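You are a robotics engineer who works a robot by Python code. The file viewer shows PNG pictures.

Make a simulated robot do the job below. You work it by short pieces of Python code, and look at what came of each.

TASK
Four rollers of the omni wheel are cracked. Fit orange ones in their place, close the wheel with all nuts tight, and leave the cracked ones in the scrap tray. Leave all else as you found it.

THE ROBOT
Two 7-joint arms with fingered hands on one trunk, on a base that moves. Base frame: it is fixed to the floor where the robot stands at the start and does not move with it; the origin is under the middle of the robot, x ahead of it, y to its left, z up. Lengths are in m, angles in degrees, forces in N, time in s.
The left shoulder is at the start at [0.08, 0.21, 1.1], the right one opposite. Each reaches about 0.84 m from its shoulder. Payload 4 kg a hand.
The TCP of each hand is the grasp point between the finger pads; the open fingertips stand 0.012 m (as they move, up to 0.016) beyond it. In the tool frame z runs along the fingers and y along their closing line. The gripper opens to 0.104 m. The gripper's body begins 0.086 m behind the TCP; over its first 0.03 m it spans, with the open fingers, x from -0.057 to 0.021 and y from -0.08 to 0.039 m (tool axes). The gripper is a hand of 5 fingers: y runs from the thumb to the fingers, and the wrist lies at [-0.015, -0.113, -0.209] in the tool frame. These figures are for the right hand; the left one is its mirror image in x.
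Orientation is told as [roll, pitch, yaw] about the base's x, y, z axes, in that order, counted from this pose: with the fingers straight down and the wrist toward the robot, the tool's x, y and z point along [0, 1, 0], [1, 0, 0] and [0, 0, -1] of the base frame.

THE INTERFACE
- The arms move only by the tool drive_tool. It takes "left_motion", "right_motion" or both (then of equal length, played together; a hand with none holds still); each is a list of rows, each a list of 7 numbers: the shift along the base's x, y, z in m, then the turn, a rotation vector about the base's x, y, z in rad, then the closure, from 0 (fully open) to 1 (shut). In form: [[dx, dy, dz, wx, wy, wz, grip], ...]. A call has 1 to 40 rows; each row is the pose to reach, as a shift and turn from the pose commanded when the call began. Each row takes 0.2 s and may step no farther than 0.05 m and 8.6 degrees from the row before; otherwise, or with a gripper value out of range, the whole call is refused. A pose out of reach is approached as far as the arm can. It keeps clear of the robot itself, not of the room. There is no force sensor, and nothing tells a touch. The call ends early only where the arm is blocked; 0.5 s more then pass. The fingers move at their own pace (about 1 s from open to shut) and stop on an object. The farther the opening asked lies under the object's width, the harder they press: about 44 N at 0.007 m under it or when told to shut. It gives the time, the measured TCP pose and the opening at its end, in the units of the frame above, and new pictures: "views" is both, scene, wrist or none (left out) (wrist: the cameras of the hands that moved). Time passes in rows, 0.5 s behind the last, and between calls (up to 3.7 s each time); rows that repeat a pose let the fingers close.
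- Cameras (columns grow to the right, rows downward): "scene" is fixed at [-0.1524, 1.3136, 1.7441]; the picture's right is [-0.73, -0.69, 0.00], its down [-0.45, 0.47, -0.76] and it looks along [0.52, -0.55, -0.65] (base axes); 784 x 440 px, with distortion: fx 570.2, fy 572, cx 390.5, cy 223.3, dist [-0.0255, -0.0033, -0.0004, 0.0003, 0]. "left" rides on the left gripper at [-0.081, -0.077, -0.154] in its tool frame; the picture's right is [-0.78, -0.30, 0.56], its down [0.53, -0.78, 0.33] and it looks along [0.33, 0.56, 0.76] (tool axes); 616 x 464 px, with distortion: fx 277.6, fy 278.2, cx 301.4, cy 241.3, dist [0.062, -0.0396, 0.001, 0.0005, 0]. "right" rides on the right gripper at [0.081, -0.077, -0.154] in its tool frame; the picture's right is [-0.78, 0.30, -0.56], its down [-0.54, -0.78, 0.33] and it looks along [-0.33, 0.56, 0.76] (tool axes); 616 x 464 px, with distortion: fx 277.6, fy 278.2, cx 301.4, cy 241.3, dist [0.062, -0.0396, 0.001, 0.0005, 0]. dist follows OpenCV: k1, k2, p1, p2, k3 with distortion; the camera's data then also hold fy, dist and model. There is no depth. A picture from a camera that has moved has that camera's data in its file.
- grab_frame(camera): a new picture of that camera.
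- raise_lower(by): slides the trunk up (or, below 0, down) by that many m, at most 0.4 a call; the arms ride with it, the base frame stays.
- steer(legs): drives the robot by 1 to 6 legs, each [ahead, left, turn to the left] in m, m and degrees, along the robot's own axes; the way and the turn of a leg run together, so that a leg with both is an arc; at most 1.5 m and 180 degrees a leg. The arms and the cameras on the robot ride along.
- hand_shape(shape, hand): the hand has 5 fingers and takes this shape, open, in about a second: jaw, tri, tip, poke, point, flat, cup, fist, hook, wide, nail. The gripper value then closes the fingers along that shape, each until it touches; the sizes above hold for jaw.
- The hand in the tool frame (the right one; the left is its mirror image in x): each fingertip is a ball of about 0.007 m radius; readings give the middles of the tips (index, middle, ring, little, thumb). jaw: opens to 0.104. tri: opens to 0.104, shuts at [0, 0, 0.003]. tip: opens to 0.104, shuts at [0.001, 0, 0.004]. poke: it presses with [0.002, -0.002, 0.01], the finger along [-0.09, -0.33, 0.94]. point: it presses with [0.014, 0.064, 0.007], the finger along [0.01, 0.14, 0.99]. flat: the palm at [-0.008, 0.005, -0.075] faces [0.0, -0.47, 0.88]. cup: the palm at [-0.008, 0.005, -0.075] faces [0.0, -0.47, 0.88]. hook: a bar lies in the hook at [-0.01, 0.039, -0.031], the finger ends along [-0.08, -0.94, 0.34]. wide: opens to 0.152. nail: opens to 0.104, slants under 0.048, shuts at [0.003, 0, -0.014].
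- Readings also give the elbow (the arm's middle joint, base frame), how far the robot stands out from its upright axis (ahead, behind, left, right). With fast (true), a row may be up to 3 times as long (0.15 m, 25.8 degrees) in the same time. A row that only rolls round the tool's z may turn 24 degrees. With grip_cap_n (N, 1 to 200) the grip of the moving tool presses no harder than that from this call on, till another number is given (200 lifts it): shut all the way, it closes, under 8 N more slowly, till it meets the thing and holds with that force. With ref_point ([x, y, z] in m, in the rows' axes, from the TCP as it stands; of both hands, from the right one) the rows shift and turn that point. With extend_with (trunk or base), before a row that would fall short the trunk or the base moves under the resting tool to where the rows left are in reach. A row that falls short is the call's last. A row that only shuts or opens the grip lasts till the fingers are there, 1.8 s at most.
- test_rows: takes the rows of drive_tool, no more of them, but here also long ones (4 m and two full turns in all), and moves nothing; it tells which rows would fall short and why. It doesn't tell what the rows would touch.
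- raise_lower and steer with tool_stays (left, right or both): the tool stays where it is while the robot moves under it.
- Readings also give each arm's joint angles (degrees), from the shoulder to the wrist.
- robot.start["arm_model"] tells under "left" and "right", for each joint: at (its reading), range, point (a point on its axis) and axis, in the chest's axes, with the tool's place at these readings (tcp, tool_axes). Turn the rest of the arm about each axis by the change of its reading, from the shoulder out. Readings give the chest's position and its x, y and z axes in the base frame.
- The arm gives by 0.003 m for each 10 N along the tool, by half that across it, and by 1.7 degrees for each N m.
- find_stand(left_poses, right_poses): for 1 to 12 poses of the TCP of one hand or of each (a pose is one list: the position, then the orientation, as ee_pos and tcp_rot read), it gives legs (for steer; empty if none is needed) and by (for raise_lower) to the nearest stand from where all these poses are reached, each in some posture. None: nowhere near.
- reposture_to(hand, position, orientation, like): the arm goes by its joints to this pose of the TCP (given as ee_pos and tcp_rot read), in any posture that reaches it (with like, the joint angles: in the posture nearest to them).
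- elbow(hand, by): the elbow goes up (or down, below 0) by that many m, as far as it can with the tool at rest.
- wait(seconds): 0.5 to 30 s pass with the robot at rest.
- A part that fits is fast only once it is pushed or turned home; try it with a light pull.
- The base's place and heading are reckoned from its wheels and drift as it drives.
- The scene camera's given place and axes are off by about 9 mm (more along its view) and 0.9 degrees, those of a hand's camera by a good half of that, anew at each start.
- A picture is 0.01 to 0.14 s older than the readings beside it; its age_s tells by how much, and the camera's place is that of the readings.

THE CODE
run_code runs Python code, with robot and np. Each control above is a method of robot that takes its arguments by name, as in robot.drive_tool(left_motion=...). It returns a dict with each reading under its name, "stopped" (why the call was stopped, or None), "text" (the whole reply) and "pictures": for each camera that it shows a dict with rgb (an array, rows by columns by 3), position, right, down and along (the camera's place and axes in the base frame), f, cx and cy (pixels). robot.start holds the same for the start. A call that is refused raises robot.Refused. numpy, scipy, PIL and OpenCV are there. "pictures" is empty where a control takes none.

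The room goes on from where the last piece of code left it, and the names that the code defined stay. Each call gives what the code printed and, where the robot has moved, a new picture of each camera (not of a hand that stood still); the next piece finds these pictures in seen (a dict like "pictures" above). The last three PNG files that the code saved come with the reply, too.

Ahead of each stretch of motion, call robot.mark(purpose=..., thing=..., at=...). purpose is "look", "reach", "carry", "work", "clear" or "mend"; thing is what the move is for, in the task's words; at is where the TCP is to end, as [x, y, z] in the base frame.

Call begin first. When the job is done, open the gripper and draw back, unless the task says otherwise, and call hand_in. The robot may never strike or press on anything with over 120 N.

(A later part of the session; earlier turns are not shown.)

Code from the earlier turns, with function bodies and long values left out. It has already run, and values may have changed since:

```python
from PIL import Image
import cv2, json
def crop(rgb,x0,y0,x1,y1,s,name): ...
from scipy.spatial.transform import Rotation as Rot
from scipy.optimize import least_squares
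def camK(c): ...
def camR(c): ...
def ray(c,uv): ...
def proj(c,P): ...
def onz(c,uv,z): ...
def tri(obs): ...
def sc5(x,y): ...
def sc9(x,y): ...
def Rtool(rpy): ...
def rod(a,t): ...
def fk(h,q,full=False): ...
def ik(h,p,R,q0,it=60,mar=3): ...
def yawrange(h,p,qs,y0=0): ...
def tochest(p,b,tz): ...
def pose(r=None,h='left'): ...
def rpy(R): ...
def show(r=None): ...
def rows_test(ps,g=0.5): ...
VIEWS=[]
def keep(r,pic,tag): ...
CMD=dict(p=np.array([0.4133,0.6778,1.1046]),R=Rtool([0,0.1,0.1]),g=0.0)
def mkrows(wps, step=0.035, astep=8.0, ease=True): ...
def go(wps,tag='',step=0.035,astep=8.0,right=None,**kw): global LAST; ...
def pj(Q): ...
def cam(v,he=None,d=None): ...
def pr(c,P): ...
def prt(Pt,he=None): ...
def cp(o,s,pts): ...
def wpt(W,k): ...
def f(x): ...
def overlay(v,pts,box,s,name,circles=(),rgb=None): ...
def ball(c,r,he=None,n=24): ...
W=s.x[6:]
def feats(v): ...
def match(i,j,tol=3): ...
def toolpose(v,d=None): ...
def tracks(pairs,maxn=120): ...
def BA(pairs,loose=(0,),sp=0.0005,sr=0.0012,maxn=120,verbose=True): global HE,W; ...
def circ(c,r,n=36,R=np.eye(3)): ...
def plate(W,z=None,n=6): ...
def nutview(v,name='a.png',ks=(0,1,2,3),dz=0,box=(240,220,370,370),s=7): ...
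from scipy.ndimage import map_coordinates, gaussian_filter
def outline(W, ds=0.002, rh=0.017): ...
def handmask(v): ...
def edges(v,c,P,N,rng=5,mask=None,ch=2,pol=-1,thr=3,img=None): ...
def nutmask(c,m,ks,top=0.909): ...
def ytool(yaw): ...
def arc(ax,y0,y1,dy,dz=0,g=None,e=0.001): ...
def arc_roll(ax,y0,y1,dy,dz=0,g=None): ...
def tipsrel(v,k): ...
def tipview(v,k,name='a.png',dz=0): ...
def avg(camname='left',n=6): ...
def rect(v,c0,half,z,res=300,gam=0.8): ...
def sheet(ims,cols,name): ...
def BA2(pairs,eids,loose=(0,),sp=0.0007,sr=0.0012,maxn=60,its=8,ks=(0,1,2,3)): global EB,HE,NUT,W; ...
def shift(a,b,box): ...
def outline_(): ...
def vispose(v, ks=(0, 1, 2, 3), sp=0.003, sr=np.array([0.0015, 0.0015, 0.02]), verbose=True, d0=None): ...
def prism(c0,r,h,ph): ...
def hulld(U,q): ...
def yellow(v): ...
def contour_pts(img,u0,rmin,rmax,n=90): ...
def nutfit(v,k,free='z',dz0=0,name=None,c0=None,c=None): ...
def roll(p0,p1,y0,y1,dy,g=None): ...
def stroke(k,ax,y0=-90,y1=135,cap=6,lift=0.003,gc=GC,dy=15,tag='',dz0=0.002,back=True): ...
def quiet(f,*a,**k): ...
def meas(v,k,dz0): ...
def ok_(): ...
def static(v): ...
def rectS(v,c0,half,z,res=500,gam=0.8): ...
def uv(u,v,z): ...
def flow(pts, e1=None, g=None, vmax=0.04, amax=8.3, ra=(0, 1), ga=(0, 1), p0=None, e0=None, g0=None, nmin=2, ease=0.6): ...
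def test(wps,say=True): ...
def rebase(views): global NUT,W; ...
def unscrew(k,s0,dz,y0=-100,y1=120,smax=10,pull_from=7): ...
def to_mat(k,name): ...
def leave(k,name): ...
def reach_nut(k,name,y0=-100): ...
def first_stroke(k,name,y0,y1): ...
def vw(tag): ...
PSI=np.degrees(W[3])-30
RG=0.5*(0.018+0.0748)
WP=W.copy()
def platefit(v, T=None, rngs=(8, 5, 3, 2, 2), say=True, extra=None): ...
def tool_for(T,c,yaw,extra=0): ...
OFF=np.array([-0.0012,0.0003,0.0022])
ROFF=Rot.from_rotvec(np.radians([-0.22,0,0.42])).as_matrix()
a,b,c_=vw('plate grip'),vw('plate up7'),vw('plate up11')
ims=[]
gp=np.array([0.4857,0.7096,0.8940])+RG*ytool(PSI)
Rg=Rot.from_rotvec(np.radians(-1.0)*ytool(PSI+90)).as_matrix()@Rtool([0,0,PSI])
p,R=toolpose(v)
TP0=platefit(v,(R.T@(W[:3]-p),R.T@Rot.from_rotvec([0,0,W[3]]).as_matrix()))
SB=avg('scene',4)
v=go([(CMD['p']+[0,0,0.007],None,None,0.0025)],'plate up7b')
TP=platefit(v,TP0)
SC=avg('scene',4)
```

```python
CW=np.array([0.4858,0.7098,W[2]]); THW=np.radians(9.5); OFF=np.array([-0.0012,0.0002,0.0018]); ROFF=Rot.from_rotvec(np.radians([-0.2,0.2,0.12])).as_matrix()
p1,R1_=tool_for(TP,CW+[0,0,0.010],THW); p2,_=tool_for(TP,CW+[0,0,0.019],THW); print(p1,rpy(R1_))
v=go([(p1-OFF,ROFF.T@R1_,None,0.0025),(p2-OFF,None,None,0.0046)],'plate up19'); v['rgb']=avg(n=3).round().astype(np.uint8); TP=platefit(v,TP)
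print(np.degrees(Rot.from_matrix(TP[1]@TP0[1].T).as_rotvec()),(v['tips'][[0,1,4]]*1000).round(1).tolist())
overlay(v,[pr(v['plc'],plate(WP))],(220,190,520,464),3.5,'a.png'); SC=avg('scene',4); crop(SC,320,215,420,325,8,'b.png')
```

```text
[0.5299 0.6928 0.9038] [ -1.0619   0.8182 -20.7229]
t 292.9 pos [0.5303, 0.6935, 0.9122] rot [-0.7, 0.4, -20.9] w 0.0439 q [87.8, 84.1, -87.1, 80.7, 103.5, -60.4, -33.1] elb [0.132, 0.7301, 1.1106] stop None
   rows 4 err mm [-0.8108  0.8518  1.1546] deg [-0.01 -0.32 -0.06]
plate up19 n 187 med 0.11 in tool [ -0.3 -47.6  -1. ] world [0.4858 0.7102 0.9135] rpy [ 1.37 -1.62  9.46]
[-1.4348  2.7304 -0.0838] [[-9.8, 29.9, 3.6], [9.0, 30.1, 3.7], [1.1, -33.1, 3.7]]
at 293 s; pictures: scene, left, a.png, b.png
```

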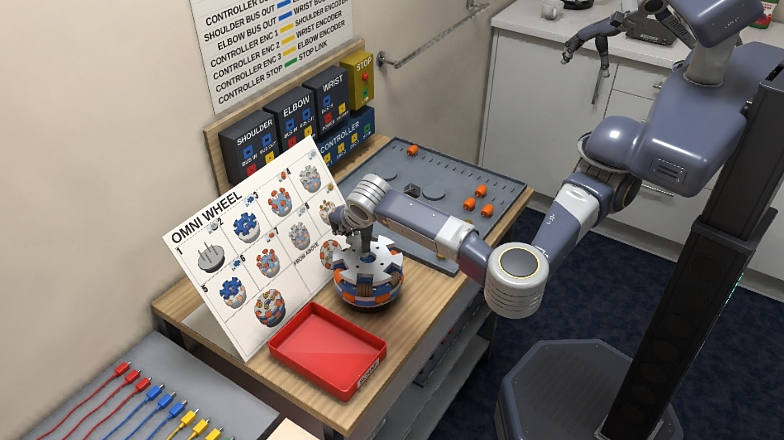

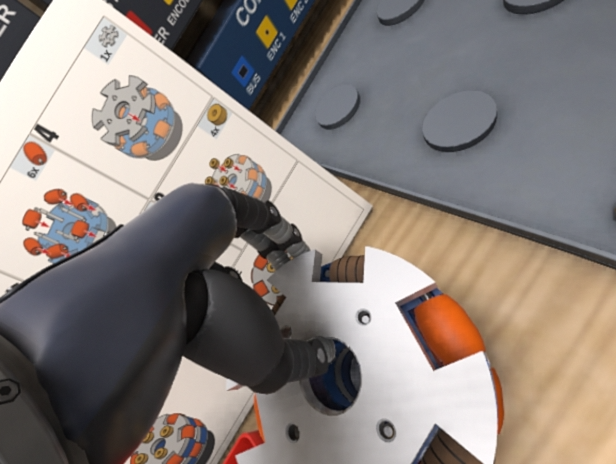

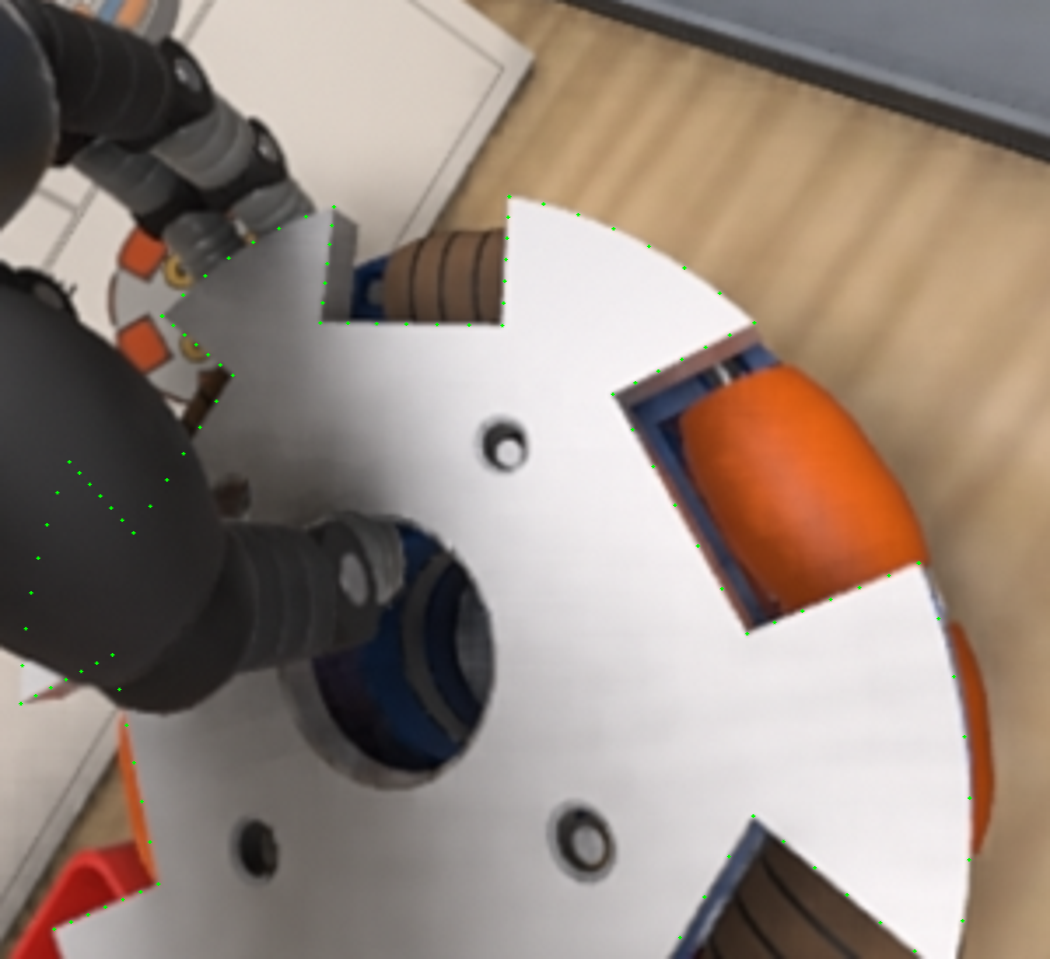

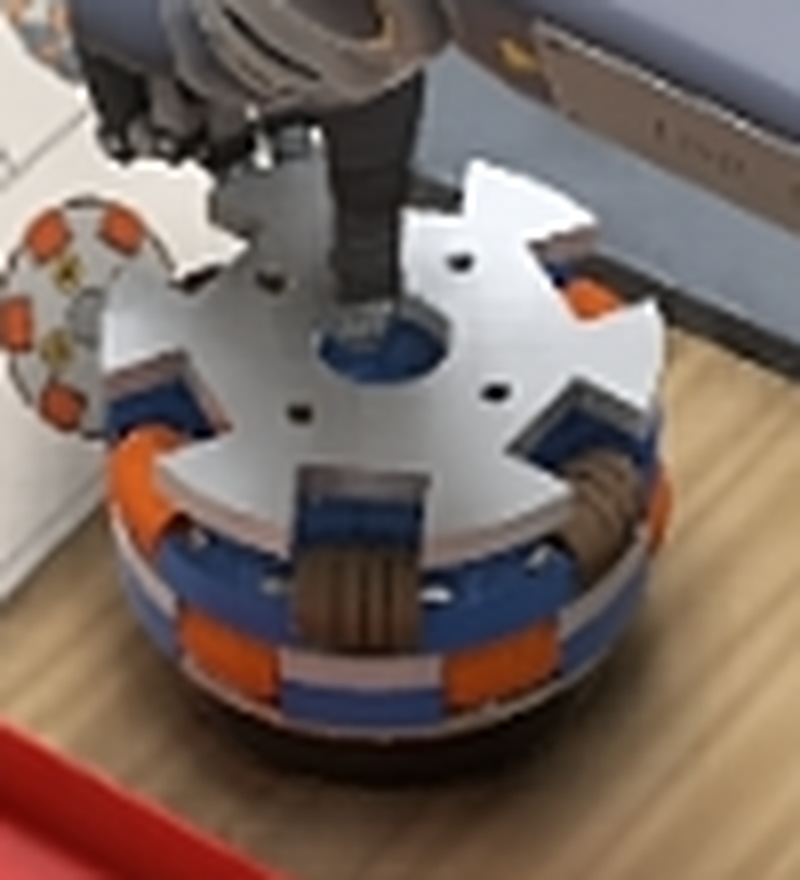

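```python
def pedfit(P0,tags):
    x=np.r_[P0,0.031];t=np.linspace(0,2*np.pi,72,endpoint=False);N=np.c_[np.cos(t),np.sin(t),0*t]
    for rng in(7,4,2.5):
        E=[]
        for tag in tags:
            u=vw(tag);c=static(u);P=x[:3]+x[3]*N;ok,e,n=edges(u,c,P,N,rng,handmask(u),ch=1,thr=5)
            d=c['position']-x[:3];ok&=(N@d)/np.linalg.norm(d[:2])>0.15;E.append((c,ok,e,n))
        x=least_squares(lambda x:np.concatenate([np.sum((pr(c,(x[:3]+x[3]*N)[ok])-e[ok])*n[ok],1) for c,ok,e,n in E]),x,loss='soft_l1',x_scale=1e-3).x
    print(x,[int(a[1].sum()) for a in E]);return x
P3=pedfit([0.586,0.489,0.813],['n2 down','n2 left','n3 down','n3 left','n3 45','drive','plate over','plate grip','a1','n2 turn'])
P2=pedfit([0.62,0.33,0.813],['n1 left','n1 down','n0 left','n0 down','n3 down','n3 45','drive','a1','start'])
print(np.linalg.norm(P3[:2]-P2[:2]),np.degrees(np.arctan2(*(P3-P2)[[1,0]])))
```

```text
[0.5854 0.4911 0.8155 0.0302] [32, 32, 28, 27, 33, 33, 33, 33, 33, 32]
[0.6125 0.3331 0.8152 0.0303] [33, 33, 33, 33, 31, 32, 33, 33, 32]
0.16024843715990422 99.74638497876926
at 293 s; pictures: none, as the robot has not moved
```

```python
CP=np.r_[(P3[:2]+P2[:2])/2,0.8153+0.011]; print(CP)
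pa,Ra=tool_for(TP,CW+[0,0,0.032],THW); e1=rpy(ROFF.T@Ra); print(e1)
robot.mark(purpose='carry',thing='top plate onto two pedestals',at=[float(x) for x in pa-CW-[0,0,0.032]+CP])
dT=pa-CW-[0,0,0.032]-OFF
wps=[(pa-OFF,ROFF.T@Ra,None,0.005)]+flow([CW+dT+[0.008,-0.05,0.042],np.array([0.535,0.54,0.925])+dT,CP+dT+[-0.006,0.015,0.055],CP+dT+[0,0,0.014]],p0=pa-OFF,e0=e1,vmax=0.032,ease=0.8)
if test(wps):
    v=go(wps,'plate over peds'); v['rgb']=avg(n=3).round().astype(np.uint8); TP=platefit(v,TP,rngs=(12,8,5,3,2,2))
    print(np.degrees(Rot.from_matrix(TP[1]@TP0[1].T).as_rotvec()),(v['tips'][[0,1,4]]*1000).round(1).tolist())
    overlay(v,[pr(v['plc'],plate(WP)),pr(static(v),np.vstack([circ(P2[:3],0.03),circ(P3[:3],0.03)]))],(220,190,560,464),3.2,'a.png'); SC=avg('scene',4); crop(SC,320,150,480,325,6,'b.png')
```

```text
[0.599  0.4121 0.8263]
[ -2.4904   0.898  -21.0253]
22 rows: every row is in reach
t 298.6 pos [0.6437, 0.395, 0.8388] rot [-2.7, 0.8, -21.0] w 0.0469 q [45.6, 85.0, -103.1, 84.2, 72.7, -41.9, 26.8] elb [0.3361, 0.6598, 1.1199] stop None
   rows 22 err mm [-1.0603 -0.1221  2.1448] deg [-0.23 -0.02  0.03]
plate over peds n 191 med 0.1 in tool [ -1.5 -47.   -0.1] world [0.5998 0.4107 0.8392] rpy [-2.18  0.96 10.56]
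[-1.541   0.2557 -1.1959] [[-9.5, 31.1, 3.8], [7.4, 31.3, 3.2], [-0.6, -33.3, 2.3]]
at 299 s; pictures: scene, left, a.png, b.png
```

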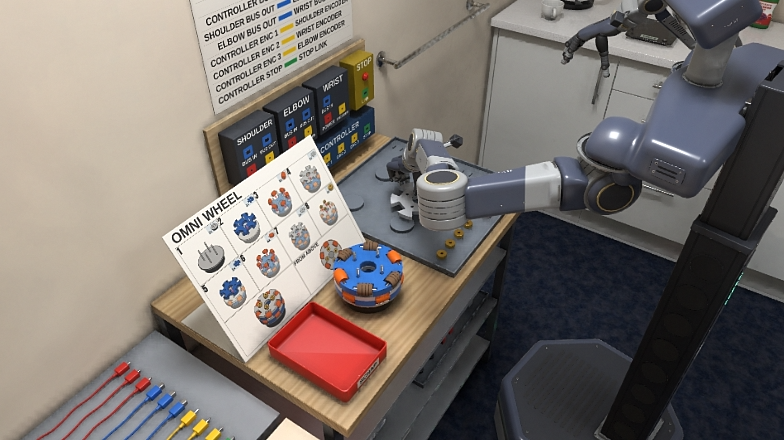

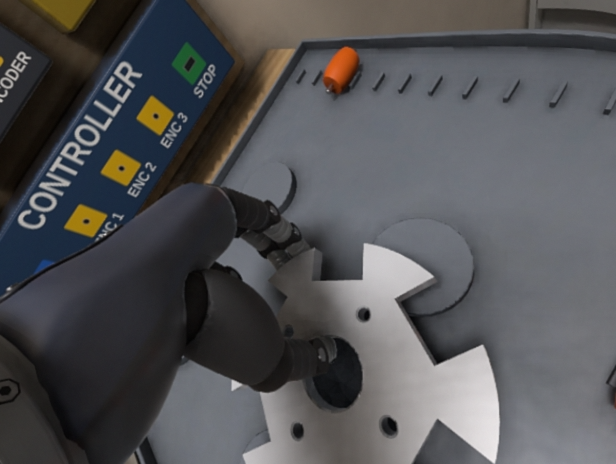

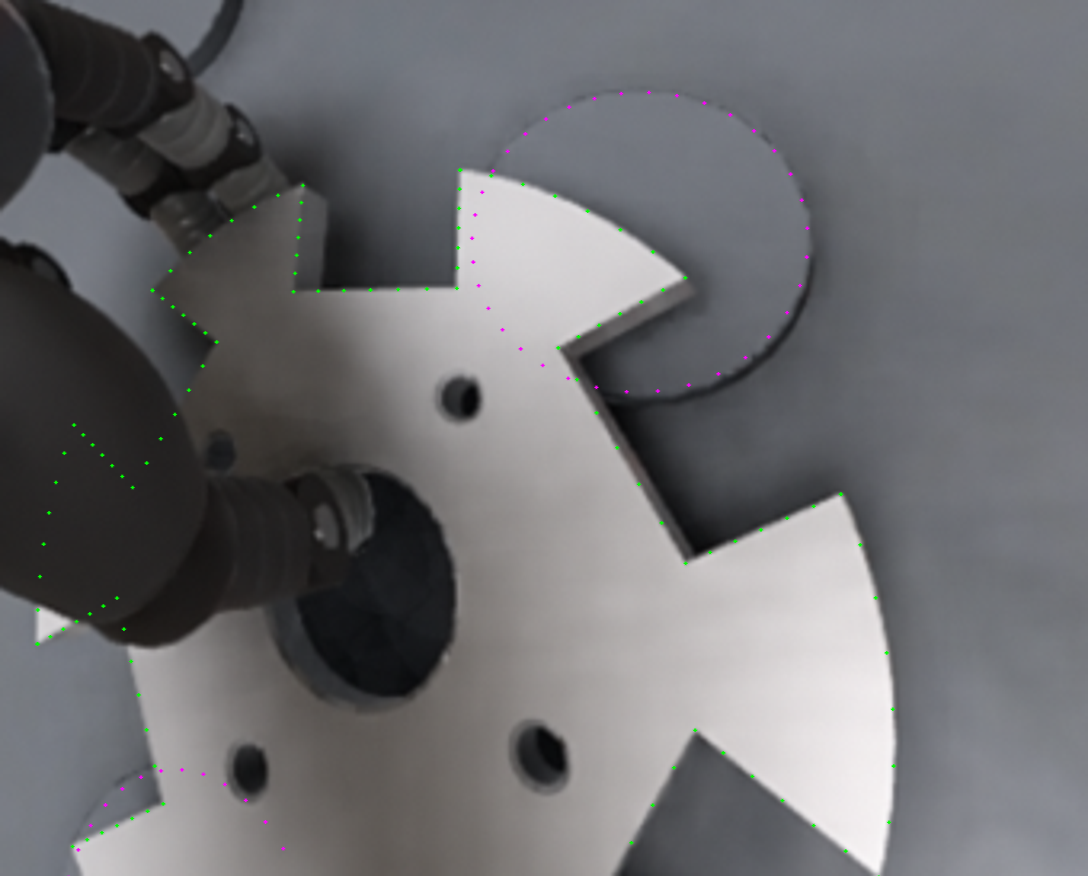

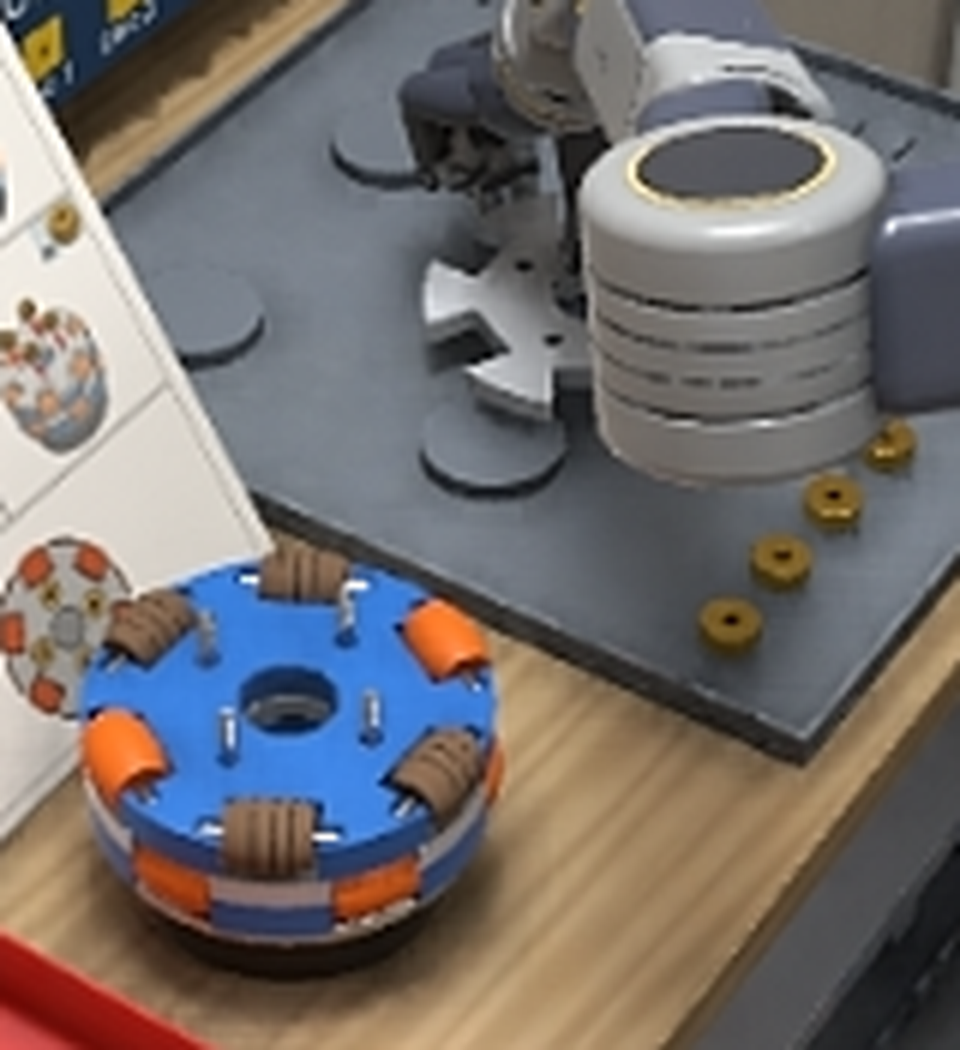

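```python
pa,Ra=tool_for(TP,CP+[0,0,0.005],np.radians(9.8)); pb,_=tool_for(TP,CP+[0,0,-0.0008],np.radians(9.8))
OFF=np.array([-0.001,0.0,0.002]); ROFF=Rot.from_rotvec(np.radians([-0.2,0.05,0.05])).as_matrix()
v=go([(pa-OFF,ROFF.T@Ra,None,0.0045),(pb-OFF,None,None,0.003)],'plate down'); v['rgb']=avg(n=3).round().astype(np.uint8); TP=platefit(v,TP)
PDOWN=(CMD['p'].copy(),CMD['R'].copy())
```

```text
t 299.9 pos [0.643, 0.3944, 0.8255] rot [-0.5, 1.2, -21.8] w 0.0461 q [44.7, 84.1, -104.5, 84.1, 69.3, -41.6, 27.9] elb [0.34, 0.6568, 1.1127] stop None
   rows 4 err mm [-1.2199 -1.7316  2.9779] deg [-0.37  0.21 -0.05]
plate down n 204 med 0.11 in tool [ -1.5 -47.2  -0. ] world [0.5982 0.4109 0.8267] rpy [0.06 0.08 9.63]
at 300 s; pictures: scene, left
```

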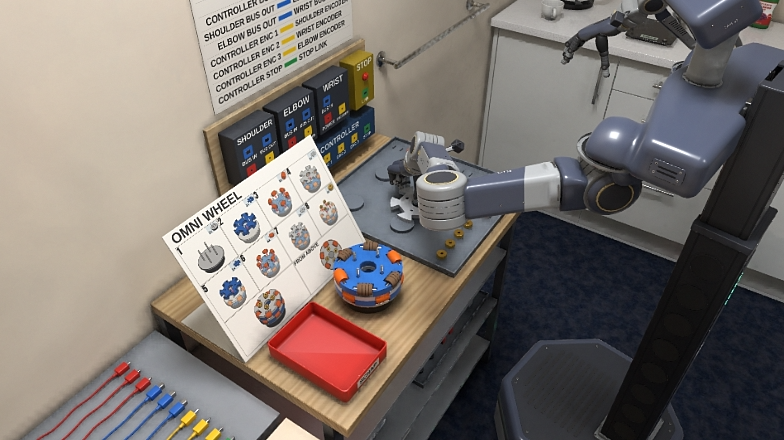

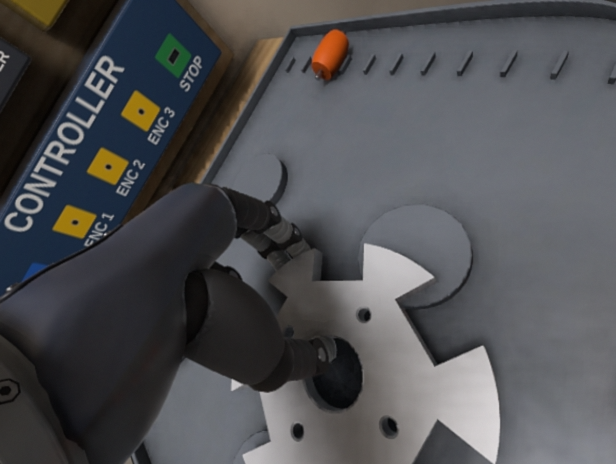

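```python
robot.mark(purpose='clear',thing='top plate',at=[0.643,0.395,0.86])
v=go([(None,None,0.345),(CMD['p']+[0,0,0.012],None,None),(CMD['p']+[0,0,0.035],None,None)],'plate left'); v['rgb']=avg(n=3).round().astype(np.uint8)
p,R=toolpose(v); TL=platefit(v,(R.T@(np.array([0.5982,0.4109,0.8267])-p),R.T@Rot.from_rotvec([0,0,np.radians(9.63)]).as_matrix()))
PLW=(p+R@TL[0],R@TL[1])
def pocket(i,r=0.065,z=0.883): 
    a=W[3]+i*np.pi/3; return np.array([W[0]+r*np.cos(a),W[1]+r*np.sin(a),z]),np.degrees(a)
def grasp_e(i,inside,tilt):
    a=pocket(i)[1]; yaw=a if inside=='thumb' else a+180; yaw=(yaw+150)%360-150
    return np.array([0,tilt if inside=='thumb' else -tilt,yaw])
for i,ins in((5,'thumb'),(0,'thumb'),(2,'thumb'),(2,'fingers'),(3,'fingers'),(3,'thumb'),(5,'fingers')):
    for tilt in(28,15):
        c,a=pocket(i);e=grasp_e(i,ins,tilt)
        w=flow([[0.52,0.6,0.96],c+[0,0,0.05]],e,vmax=0.1,amax=15)+[(c,None,None,0.1)]
        print(i,ins,e.round(0),end=' ');test(w)
```

```text
t 301.9 pos [0.6436, 0.3964, 0.8597] rot [-0.5, 1.3, -21.7] w 0.0691 q [45.5, 87.4, -100.9, 85.9, 73.1, -45.5, 26.6] elb [0.3353, 0.6617, 1.1315] stop None
   rows 3 err mm [-0.6199  0.2684  2.1779] deg [-0.34  0.3   0.05]
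plate left n 250 med 0.11 in tool [ -1.3 -46.4  35.3] world [0.5991 0.4121 0.8261] rpy [ 0.   -0.08 10.05]
5 thumb [  0.  28. -50.] 6 rows: every row is in reach
5 thumb [  0.  15. -50.] 6 rows: every row is in reach
0 thumb [ 0. 28. 10.] 7 rows: every row is in reach
0 thumb [ 0. 15. 10.] 7 rows: every row is in reach
2 thumb [  0.  28. 130.] 12 rows: every row is in reach
2 thumb [  0.  15. 130.] 12 rows: every row is in reach
2 fingers [  0. -28. -50.] 7 rows: every row is in reach
2 fingers [  0. -15. -50.] 7 rows: every row is in reach
3 fingers [  0. -28.  10.] 6 rows: every row is in reach
3 fingers [  0. -15.  10.] 6 rows: every row is in reach
3 thumb [  0.  28. 190.] 16 rows: every row is in reach
3 thumb [  0.  15. 190.] 16 rows: every row is in reach
5 fingers [  0. -28. 130.] 12 rows: every row is in reach
5 fingers [  0. -15. 130.] 12 rows: every row is in reach
at 302 s; pictures: scene, left
```

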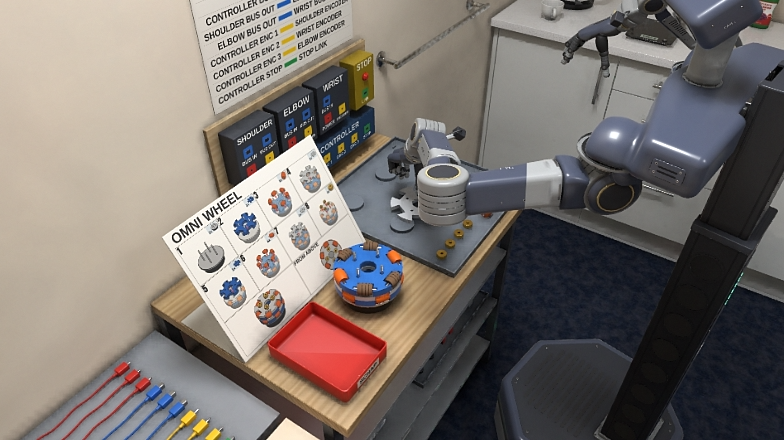

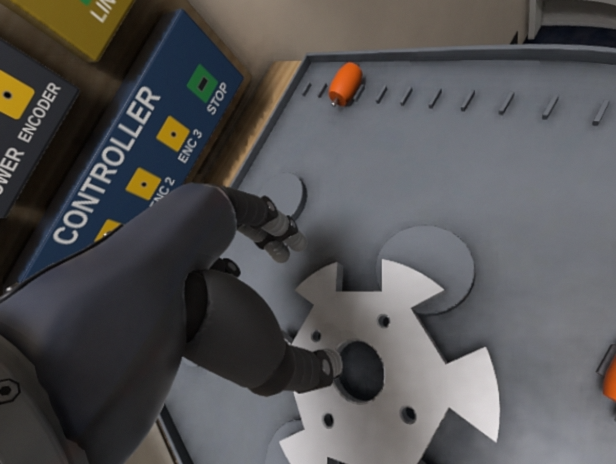

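```python
c5,_=pocket(5); e5=grasp_e(5,'thumb',28)
robot.mark(purpose='reach',thing='first cracked roller',at=[float(x) for x in c5])
v=go(flow([[0.61,0.45,0.91],[0.54,0.625,0.965]],[0,12,-38],g=0.63,ease=0.4),'hub1'); v['rgb']=avg(n=4).round().astype(np.uint8)
v=go(flow([c5+[0,0,0.04]],e5),'hub2'); v['rgb']=avg(n=4).round().astype(np.uint8)
crop(VIEWS[-2]['rgb'],180,250,440,464,4.2,'a.png'); crop(v['rgb'],180,200,480,464,3.8,'b.png')
```

```text
t 304.2 pos [0.5375, 0.6253, 0.967] rot [-0.2, 12.1, -37.8] w 0.0376 q [75.1, 96.7, -85.8, 79.7, 109.7, -74.4, -34.0] elb [0.1973, 0.7223, 1.171] stop None
   rows 9 err mm [-2.5  0.3  2. ] deg [-0.09  0.2   0.24]
t 305.3 pos [0.5251, 0.6599, 0.9258] rot [0.1, 27.9, -50.0] w 0.0377 q [67.3, 97.6, -94.1, 72.1, 105.0, -82.0, -46.3] elb [0.2326, 0.711, 1.1779] stop None
   rows 3 err mm [-1.8178  0.4134  2.8   ] deg [-0.02 -0.13  0.35]
at 305 s; pictures: scene, left, a.png, b.png
```

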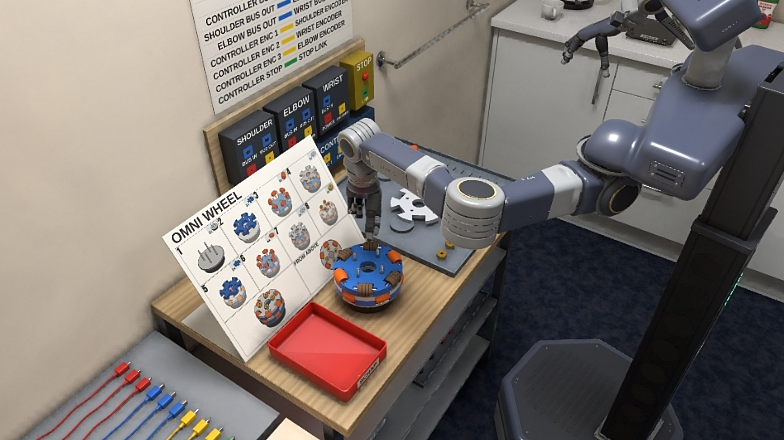

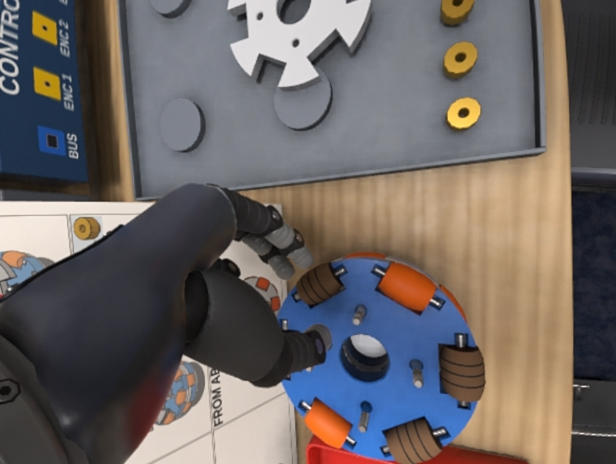

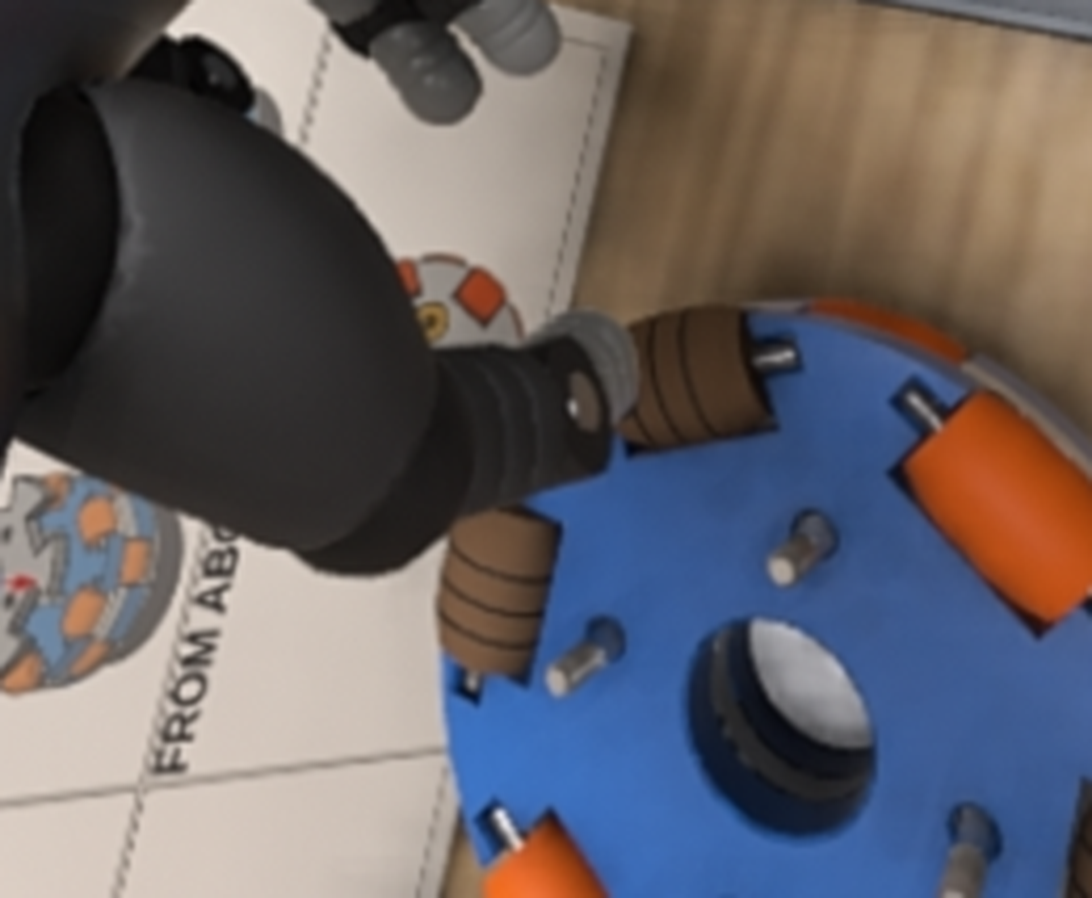

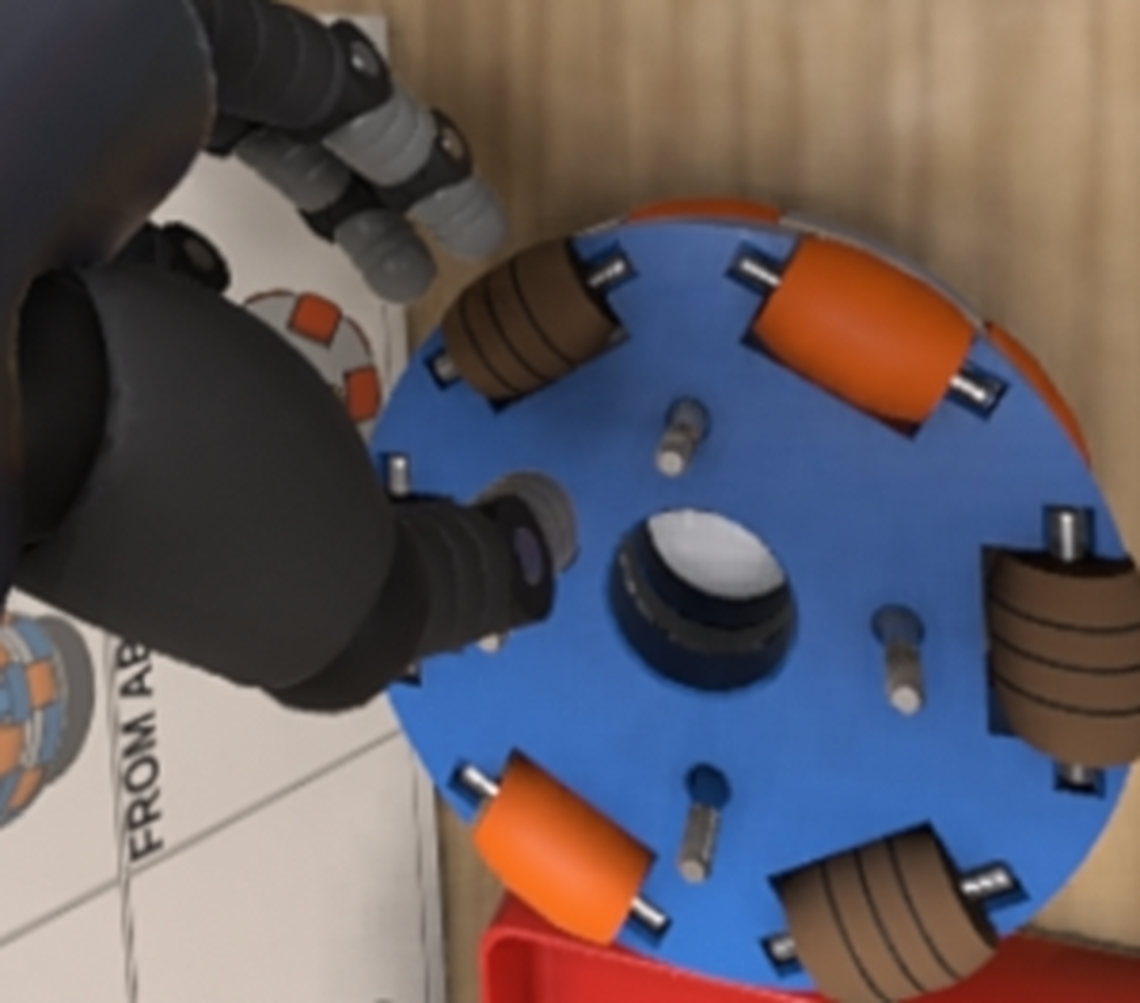

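```python
# hub params: z, ri, hw, Ro, slot r, slot half width, slot end
HB=np.array([0.885,0.0503,0.0172,0.0748,0.0640,0.0036,0.0265])
def hub_outline(W,B,full=False):
    P=[];N=[];z,ri,hw,Ro,rs,sw,se=B;da=np.arcsin(hw/Ro)
    def seg(a,b,n,m,tr=0.0012):
        a=np.array(a);b=np.array(b);L=np.linalg.norm(b-a)
        for u in np.linspace(tr,L-tr,m): q=a+(b-a)*u/L;P.append(Rz@[q[0],q[1],0]+[W[0],W[1],z]);N.append(Rz@[n[0],n[1],0])
    for i in range(6):
        Rz=Rot.from_rotvec([0,0,W[3]+i*np.pi/3]).as_matrix()
        seg((ri,-hw),(ri,hw),(1,0),14,0.002)
        for s in(-1,1):
            seg((ri,s*hw),(rs-sw,s*hw),(0,-s),4,0.002)
            seg((rs-sw,s*hw),(rs-sw,s*se),(1,0),4,0.002);seg((rs+sw,s*hw),(rs+sw,s*se),(-1,0),4,0.002);seg((rs-sw,s*se),(rs+sw,s*se),(0,-s),3,0.0018)
        for t in np.linspace(da+.04,np.pi/3-da-.04,16): n=Rz@[np.cos(t),np.sin(t),0];P.append(Ro*n+[W[0],W[1],z]);N.append(n)
    for t in np.linspace(0,2*np.pi,40,endpoint=False): n=np.array([np.cos(t),np.sin(t),0]);P.append(0.018*n+[W[0],W[1],z]);N.append(-n)
    return np.array(P),np.array(N)
def blue(v): a=np.asarray(v['rgb'],float);return a[...,2]-0.7*a[...,0]
def hubfit_all(vs):
    global HB,W
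    x=np.r_[HB,W[0],W[1],W[3],np.zeros(6*len(vs))]
    def WW(x): w=W.copy();w[[0,1,3]]=x[7:10];return w
    for rng in(5,3,2,2):
        P,N=hub_outline(WW(x),x[:7]);E=[edges(u,cam(u,d=x[10+6*k:16+6*k]),P,N,rng,handmask(u),img=blue(u),thr=8) for k,u in enumerate(vs)]
        def f(x):
            P,N=hub_outline(WW(x),x[:7]);r=[(x[:7]-HB)/np.array([.0006,.002,.002,.0003,.003,.002,.003])]
            for k,(u,(ok,e,n)) in enumerate(zip(vs,E)):
                d=x[10+6*k:16+6*k];q=np.sum((pr(cam(u,d=d),P[ok])-e[ok])*n[ok],1)/0.5;r+=[np.sign(q)*np.sqrt(np.log1p(q*q))*0.6,d[:3]/0.0007,d[3:]/0.0015]
            return np.concatenate(r)
        x=least_squares(f,x,x_scale=1e-3).x
    HB=x[:7];W=WW(x)
    for k,u in enumerate(vs): u['d']=x[10+6*k:16+6*k];print(u['tag'],(u['d'][:3]*1000).round(1),np.degrees(u['d'][3:]).round(2))
    print(HB,W[:2],np.degrees(W[3]))
hubfit_all(VIEWS[-2:])
v=VIEWS[-1];c=cam(v)
pe=cp((180,200),3.8,{(5,1):(436,375),(5,-1):(624,264),(4,1):(735,264),(4,-1):(994,397),(3,1):(1068,510),(3,-1):(1079,785),(2,1):(1010,878),(2,-1):(772,952),(1,1):(664,926),(1,-1):(461,772),(0,1):(397,457)})
for z in(0.883,0.885):
  for (i,s),u in pe.items():
    q=Rot.from_rotvec([0,0,-(W[3]+i*np.pi/3)]).as_matrix()@(onz(c,u,z)-[W[0],W[1],0]);print((i,s),(q[:2]*1000).round(1),end=' ')
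  print()
overlay(v,[pr(c,hub_outline(W,HB)[0])],(270,245,495,464),5,'a.png')
```

```text
hub1 [0.2 0.1 0.4] [ 0.03 -0.    0.03]
hub2 [-0.2 -0.1 -0.6] [-0.02 -0.01 -0.03]
[0.8852 0.0505 0.017  0.075  0.0642 0.0036 0.0255] [0.4858 0.71  ] 9.267620292539652
(5, 1) [63.8 25.7] (5, -1) [ 63.7 -23.2] (4, 1) [62.9 24.8] (4, -1) [ 64.3 -24.8] (3, 1) [64.5 24. ] (3, -1) [ 64.6 -25.2] (2, 1) [65.2 23.7] (2, -1) [ 64.8 -25.2] (1, 1) [64.5 25.1] (1, -1) [ 65.  -24.1] (0, 1) [ 64.5 -23.9] 
(5, 1) [63.9 24.7] (5, -1) [ 63.8 -23.7] (4, 1) [63.3 24.8] (4, -1) [ 64.7 -24.4] (3, 1) [64.2 24.7] (3, -1) [ 64.3 -24. ] (2, 1) [63.9 24.3] (2, -1) [ 63.5 -24.2] (1, 1) [62.9 24.6] (1, -1) [ 63.4 -24.1] (0, 1) [ 63.6 -24.6]
at 305 s; pictures: a.png
```

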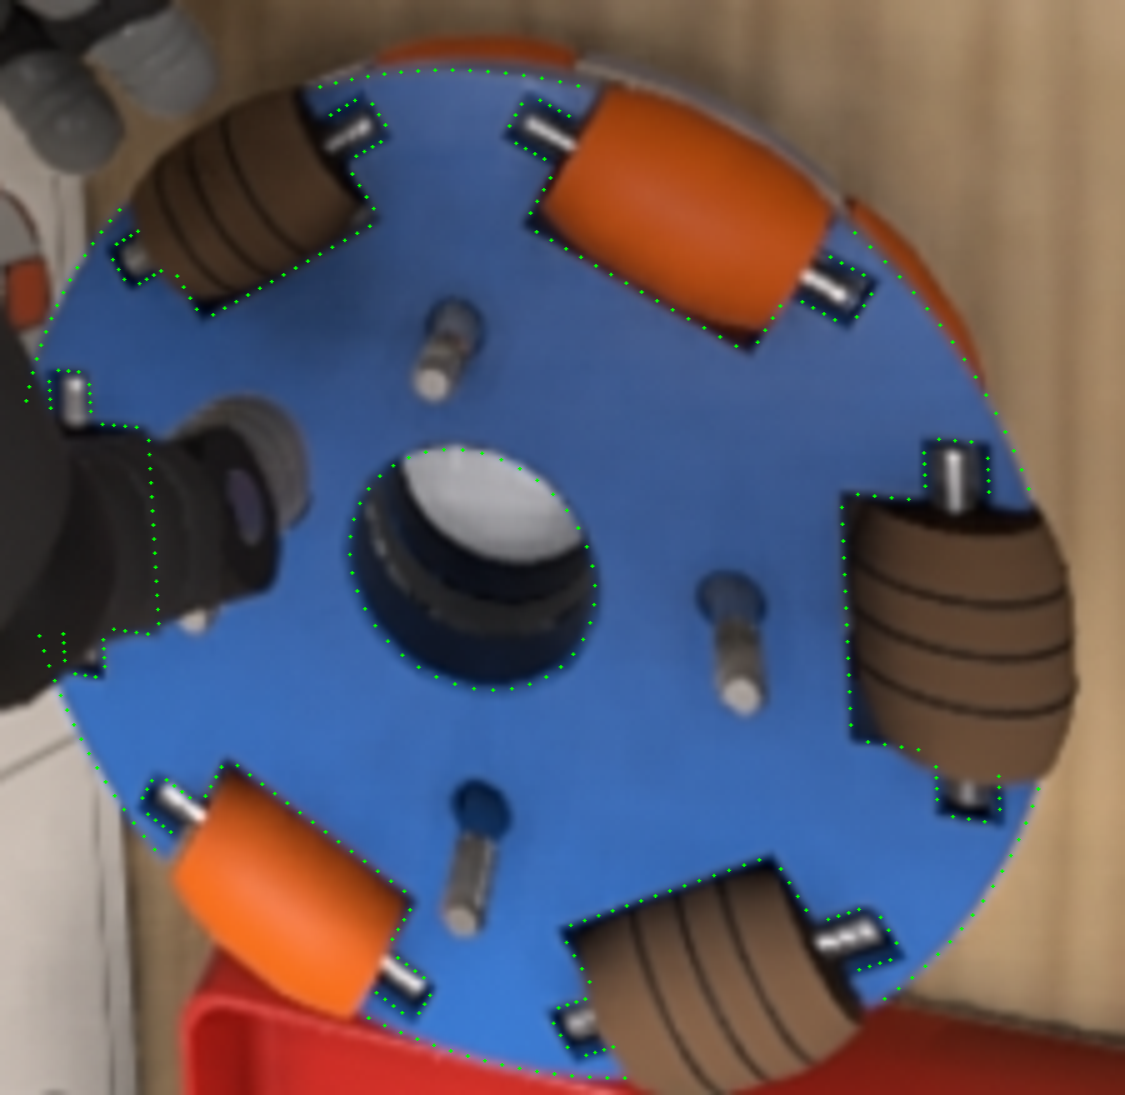

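```python
RS=np.array([0.0125,0.0100,0.0155])  # mid radius, end radius, half length
PIN=0.0243
def frame(a):
    a=a/np.linalg.norm(a);b=np.cross([0,0,1.],a) if abs(a[2])<.9 else np.cross([1.,0,0],a);b/=np.linalg.norm(b);return a,b,np.cross(a,b)
def barrel(c0,a,S=None,n=48):
    S=RS if S is None else S;a,b,d=frame(a);t=np.linspace(0,2*np.pi,n,endpoint=False);s=np.linspace(-1,1,9);r=S[0]-(S[0]-S[1])*s*s
    return (c0+s[:,None,None]*S[2]*a+r[:,None,None]*(np.cos(t)[None,:,None]*b+np.sin(t)[None,:,None]*d)).reshape(-1,3)
def orange(v):
    a=np.asarray(v['rgb'],float);return a[...,0]-0.5*a[...,1]-0.5*a[...,2]
def orange_pts(v,U,n=100):
    img=orange(v);u0=U.mean(0);out=[];g=gaussian_filter(img,0.4);rr=np.linalg.norm(U-u0,axis=1).max()
    for t in np.linspace(0,2*np.pi,n,endpoint=False):
        s=np.arange(rr*0.3,rr*1.4,.2);q=u0+s[:,None]*[np.cos(t),np.sin(t)];p=map_coordinates(g,[q[:,1],q[:,0]],order=3,mode='nearest');d=-np.gradient(p,.2);k=np.argmax(d)
        if d[k]>10 and 0<k<len(s)-1: out.append(q[k])
    return np.array(out)
def adir(yaw,el=0): return np.array([np.cos(yaw)*np.cos(el),np.sin(yaw)*np.cos(el),np.sin(el)])
def rollerfit(vcs,c0,yaw,zsd=0.003,shape=False,name=None):
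    x=np.r_[c0,yaw,RS]
    for it in range(3):
        Q=[orange_pts(v,pr(c,barrel(x[:3],adir(x[3]),x[4:]))) for v,c in vcs]
        def f(y): return np.concatenate([hulld(pr(c,barrel(y[:3],adir(y[3]),y[4:])),q)/0.4 for (v,c),q in zip(vcs,Q)]+[[3*(y[2]-c0[2])/zsd],(y[4:]-RS)/(0.003 if shape else 1e-5)])
        s=least_squares(f,x,loss='cauchy' if it else 'soft_l1',x_scale=[1e-3]*3+[.05]+[1e-3]*3,diff_step=1e-5);x=s.x
    print('roller',x[:3],'yaw %.1f'%np.degrees(x[3]),x[4:],'med',(np.median(abs(s.fun))*.4).round(2))
    if name:
        v,c=vcs[-1];U=pr(c,barrel(x[:3],adir(x[3]),x[4:]));u0=U.mean(0);overlay(v,[Q[-1],U[cv2.convexHull(U.astype(np.float32),returnPoints=False).ravel()],pr(c,[x[:3]+k*PIN*adir(x[3]) for k in(-1,1)])],(int(u0[0]-50),int(u0[1]-50),int(u0[0]+50),int(u0[1]+50)),7,name)
    return x
def sv(*tags): return [(vw(t),static(vw(t))) for t in tags]
ZR=0.8178
x3=rollerfit(sv('n3 down','n3 45','n0 left','n1 down','n1 left'),[0.506,0.311,ZR],np.radians(100),shape=True,name='a.png')
x4=rollerfit(sv('n0 left','n0 down','n1 down','n1 left'),[0.454,0.301,ZR],np.radians(100),shape=True)
x2=rollerfit(sv('start','n0 left','n1 down','n1 left'),[0.516,0.244,ZR],np.radians(100),shape=True)
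x1=rollerfit(sv('start','plate over peds','plate down','plate left'),[0.786,0.22,ZR],np.radians(100),shape=True,name='b.png')
c4,a4=pocket(4,0.064)
xp=rollerfit([(u,cam(u)) for u in VIEWS[-2:]],c4,np.radians(a4+90),name='c.png'); print(np.linalg.norm(xp[:2]-W[:2]))
```

```text
roller [0.5066 0.3152 0.8181] yaw 98.8 [0.0131 0.0103 0.0161] med 0.47
roller [0.4538 0.3063 0.822 ] yaw 99.5 [0.0128 0.01   0.0157] med 0.4
roller [0.5154 0.2498 0.8214] yaw 99.2 [0.0127 0.0101 0.0157] med 0.48
roller [0.7886 0.2251 0.8164] yaw 97.6 [0.0123 0.01   0.0162] med 0.53
roller [0.4634 0.6489 0.8898] yaw 338.6 [0.0129 0.01   0.0155] med 0.27
0.06503556856276711
at 305 s; pictures: a.png, b.png, c.png
```

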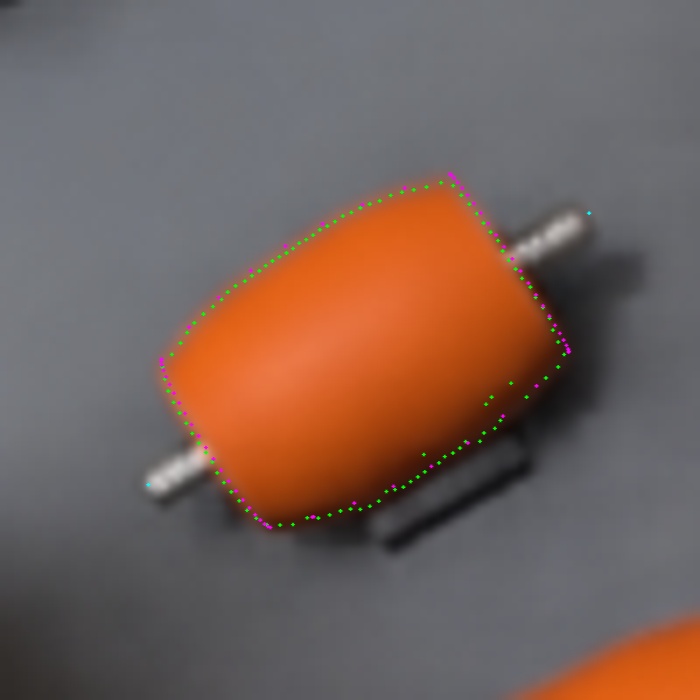

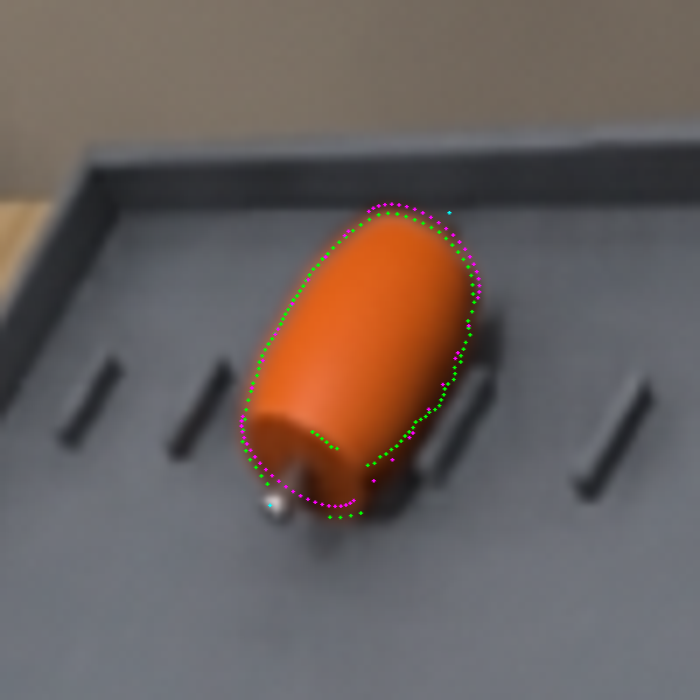

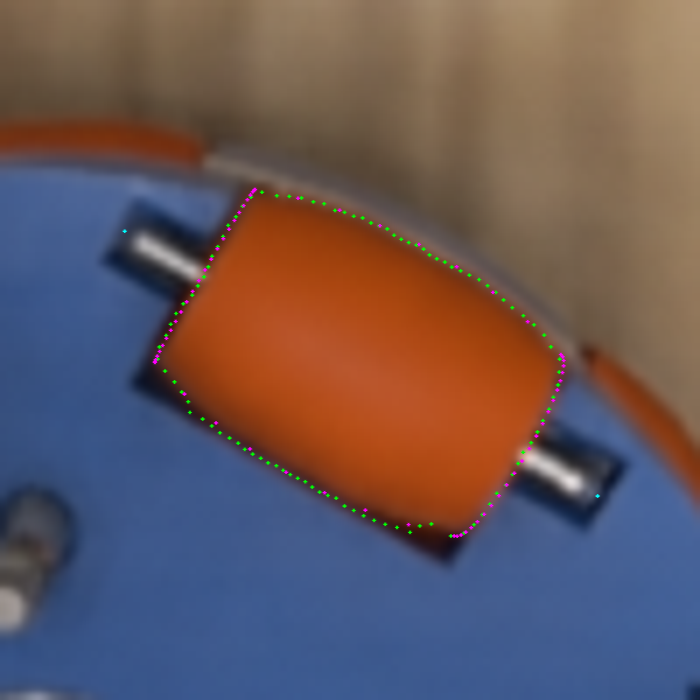

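```python
RS=np.array([0.013,0.0104,0.016]); ZA=0.8832; RP=0.064
def hubpose(v,sp=0.003,say=True,mask=None):
    P,N=hub_outline(W,HB);d=np.zeros(6);sr=np.array([0.0015,0.0015,0.02]);img=blue(v);m=handmask(v) if mask is None else mask
    for rng in(6,3.5,2,2):
        ok,e,n=edges(v,cam(v,d=d),P,N,rng,m,img=img,thr=8)
        def f(d):
            r=np.sum((pr(cam(v,d=d),P[ok])-e[ok])*n[ok],1)/0.5
            return np.r_[np.sign(r)*np.sqrt(np.log1p(r*r))*0.6,d[:2]/sp,d[2]/0.001,d[3:]/sr]
        d=least_squares(f,d,x_scale=1e-3).x
    r=np.sum((pr(cam(v,d=d),P[ok])-e[ok])*n[ok],1);v['d']=d;p,R=toolpose(v)
    if say: print(v['tag'],'n',ok.sum(),'med',np.median(abs(r)).round(2),'d',(d[:3]*1000).round(1),np.degrees(d[3:]).round(2),'err',((p-CMD['p'])*1000).round(1),np.degrees(Rot.from_matrix(R@CMD['R'].T).as_rotvec()).round(2))
    return p,R
RT=np.array([0,0,0.0063])  # roller centre in the tool frame
def pocket_pose(i,inside,tilt):
    c,a=pocket(i,RP,ZA);e=grasp_e(i,inside,tilt);return c-Rtool(e)@RT,e
def hubview(v,name,i=None,box=(235,215,385,385),s=6.5):
    c=cam(v);L=[pr(c,hub_outline(W,HB)[0]),np.vstack([ball(v['tips'][j],0.007) for j in(0,1,4)])]
    overlay(v,L,box,s,name,rgb=np.clip((v['rgb']/255.)**0.7*255,0,255))
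def snap(wps,tag,**k):
    v=go(wps,tag,**k); v['rgb']=avg(n=3).round().astype(np.uint8); return v
p,R=hubpose(VIEWS[-1]); OFF=p-CMD['p']
tp,e=pocket_pose(5,'thumb',28); print(tp,e)
GRO,GRC=0.63,0.80
v=snap([(tp-OFF+[0,0,0.014],e,GRO,0.015),(tp-OFF,None,None,0.007)],'p5 open'); p,R=hubpose(v); print('roller in tool',(R.T@(pocket(5,RP,ZA)[0]-p)*1000).round(1)); hubview(v,'a.png')
```

```text
hub2 n 320 med 0.2 d [-0.2 -0.1 -0.6] [-0.01 -0.01 -0.06] err [-1.8  0.1  2.7] [-0.04 -0.13  0.26]
[0.5282 0.6581 0.8888] [  0.      28.     -50.7324]
t 306.4 pos [0.5294, 0.6582, 0.8875] rot [-0.2, 28.0, -50.6] w 0.0377 q [66.4, 93.2, -96.1, 71.6, 101.6, -79.0, -46.7] elb [0.2413, 0.7141, 1.1541] stop None
   rows 4 err mm [-0.6436  0.2148  1.4418] deg [-0.11  0.14  0.23]
p5 open n 233 med 0.22 d [-0.7 -0.3  0.8] [ 0.01  0.   -0.08] err [-1.8 -0.   3.2] [-0.08  0.11  0.07]
roller in tool [0.1 0.1 6.8]
at 306 s; pictures: scene, left, a.png
```

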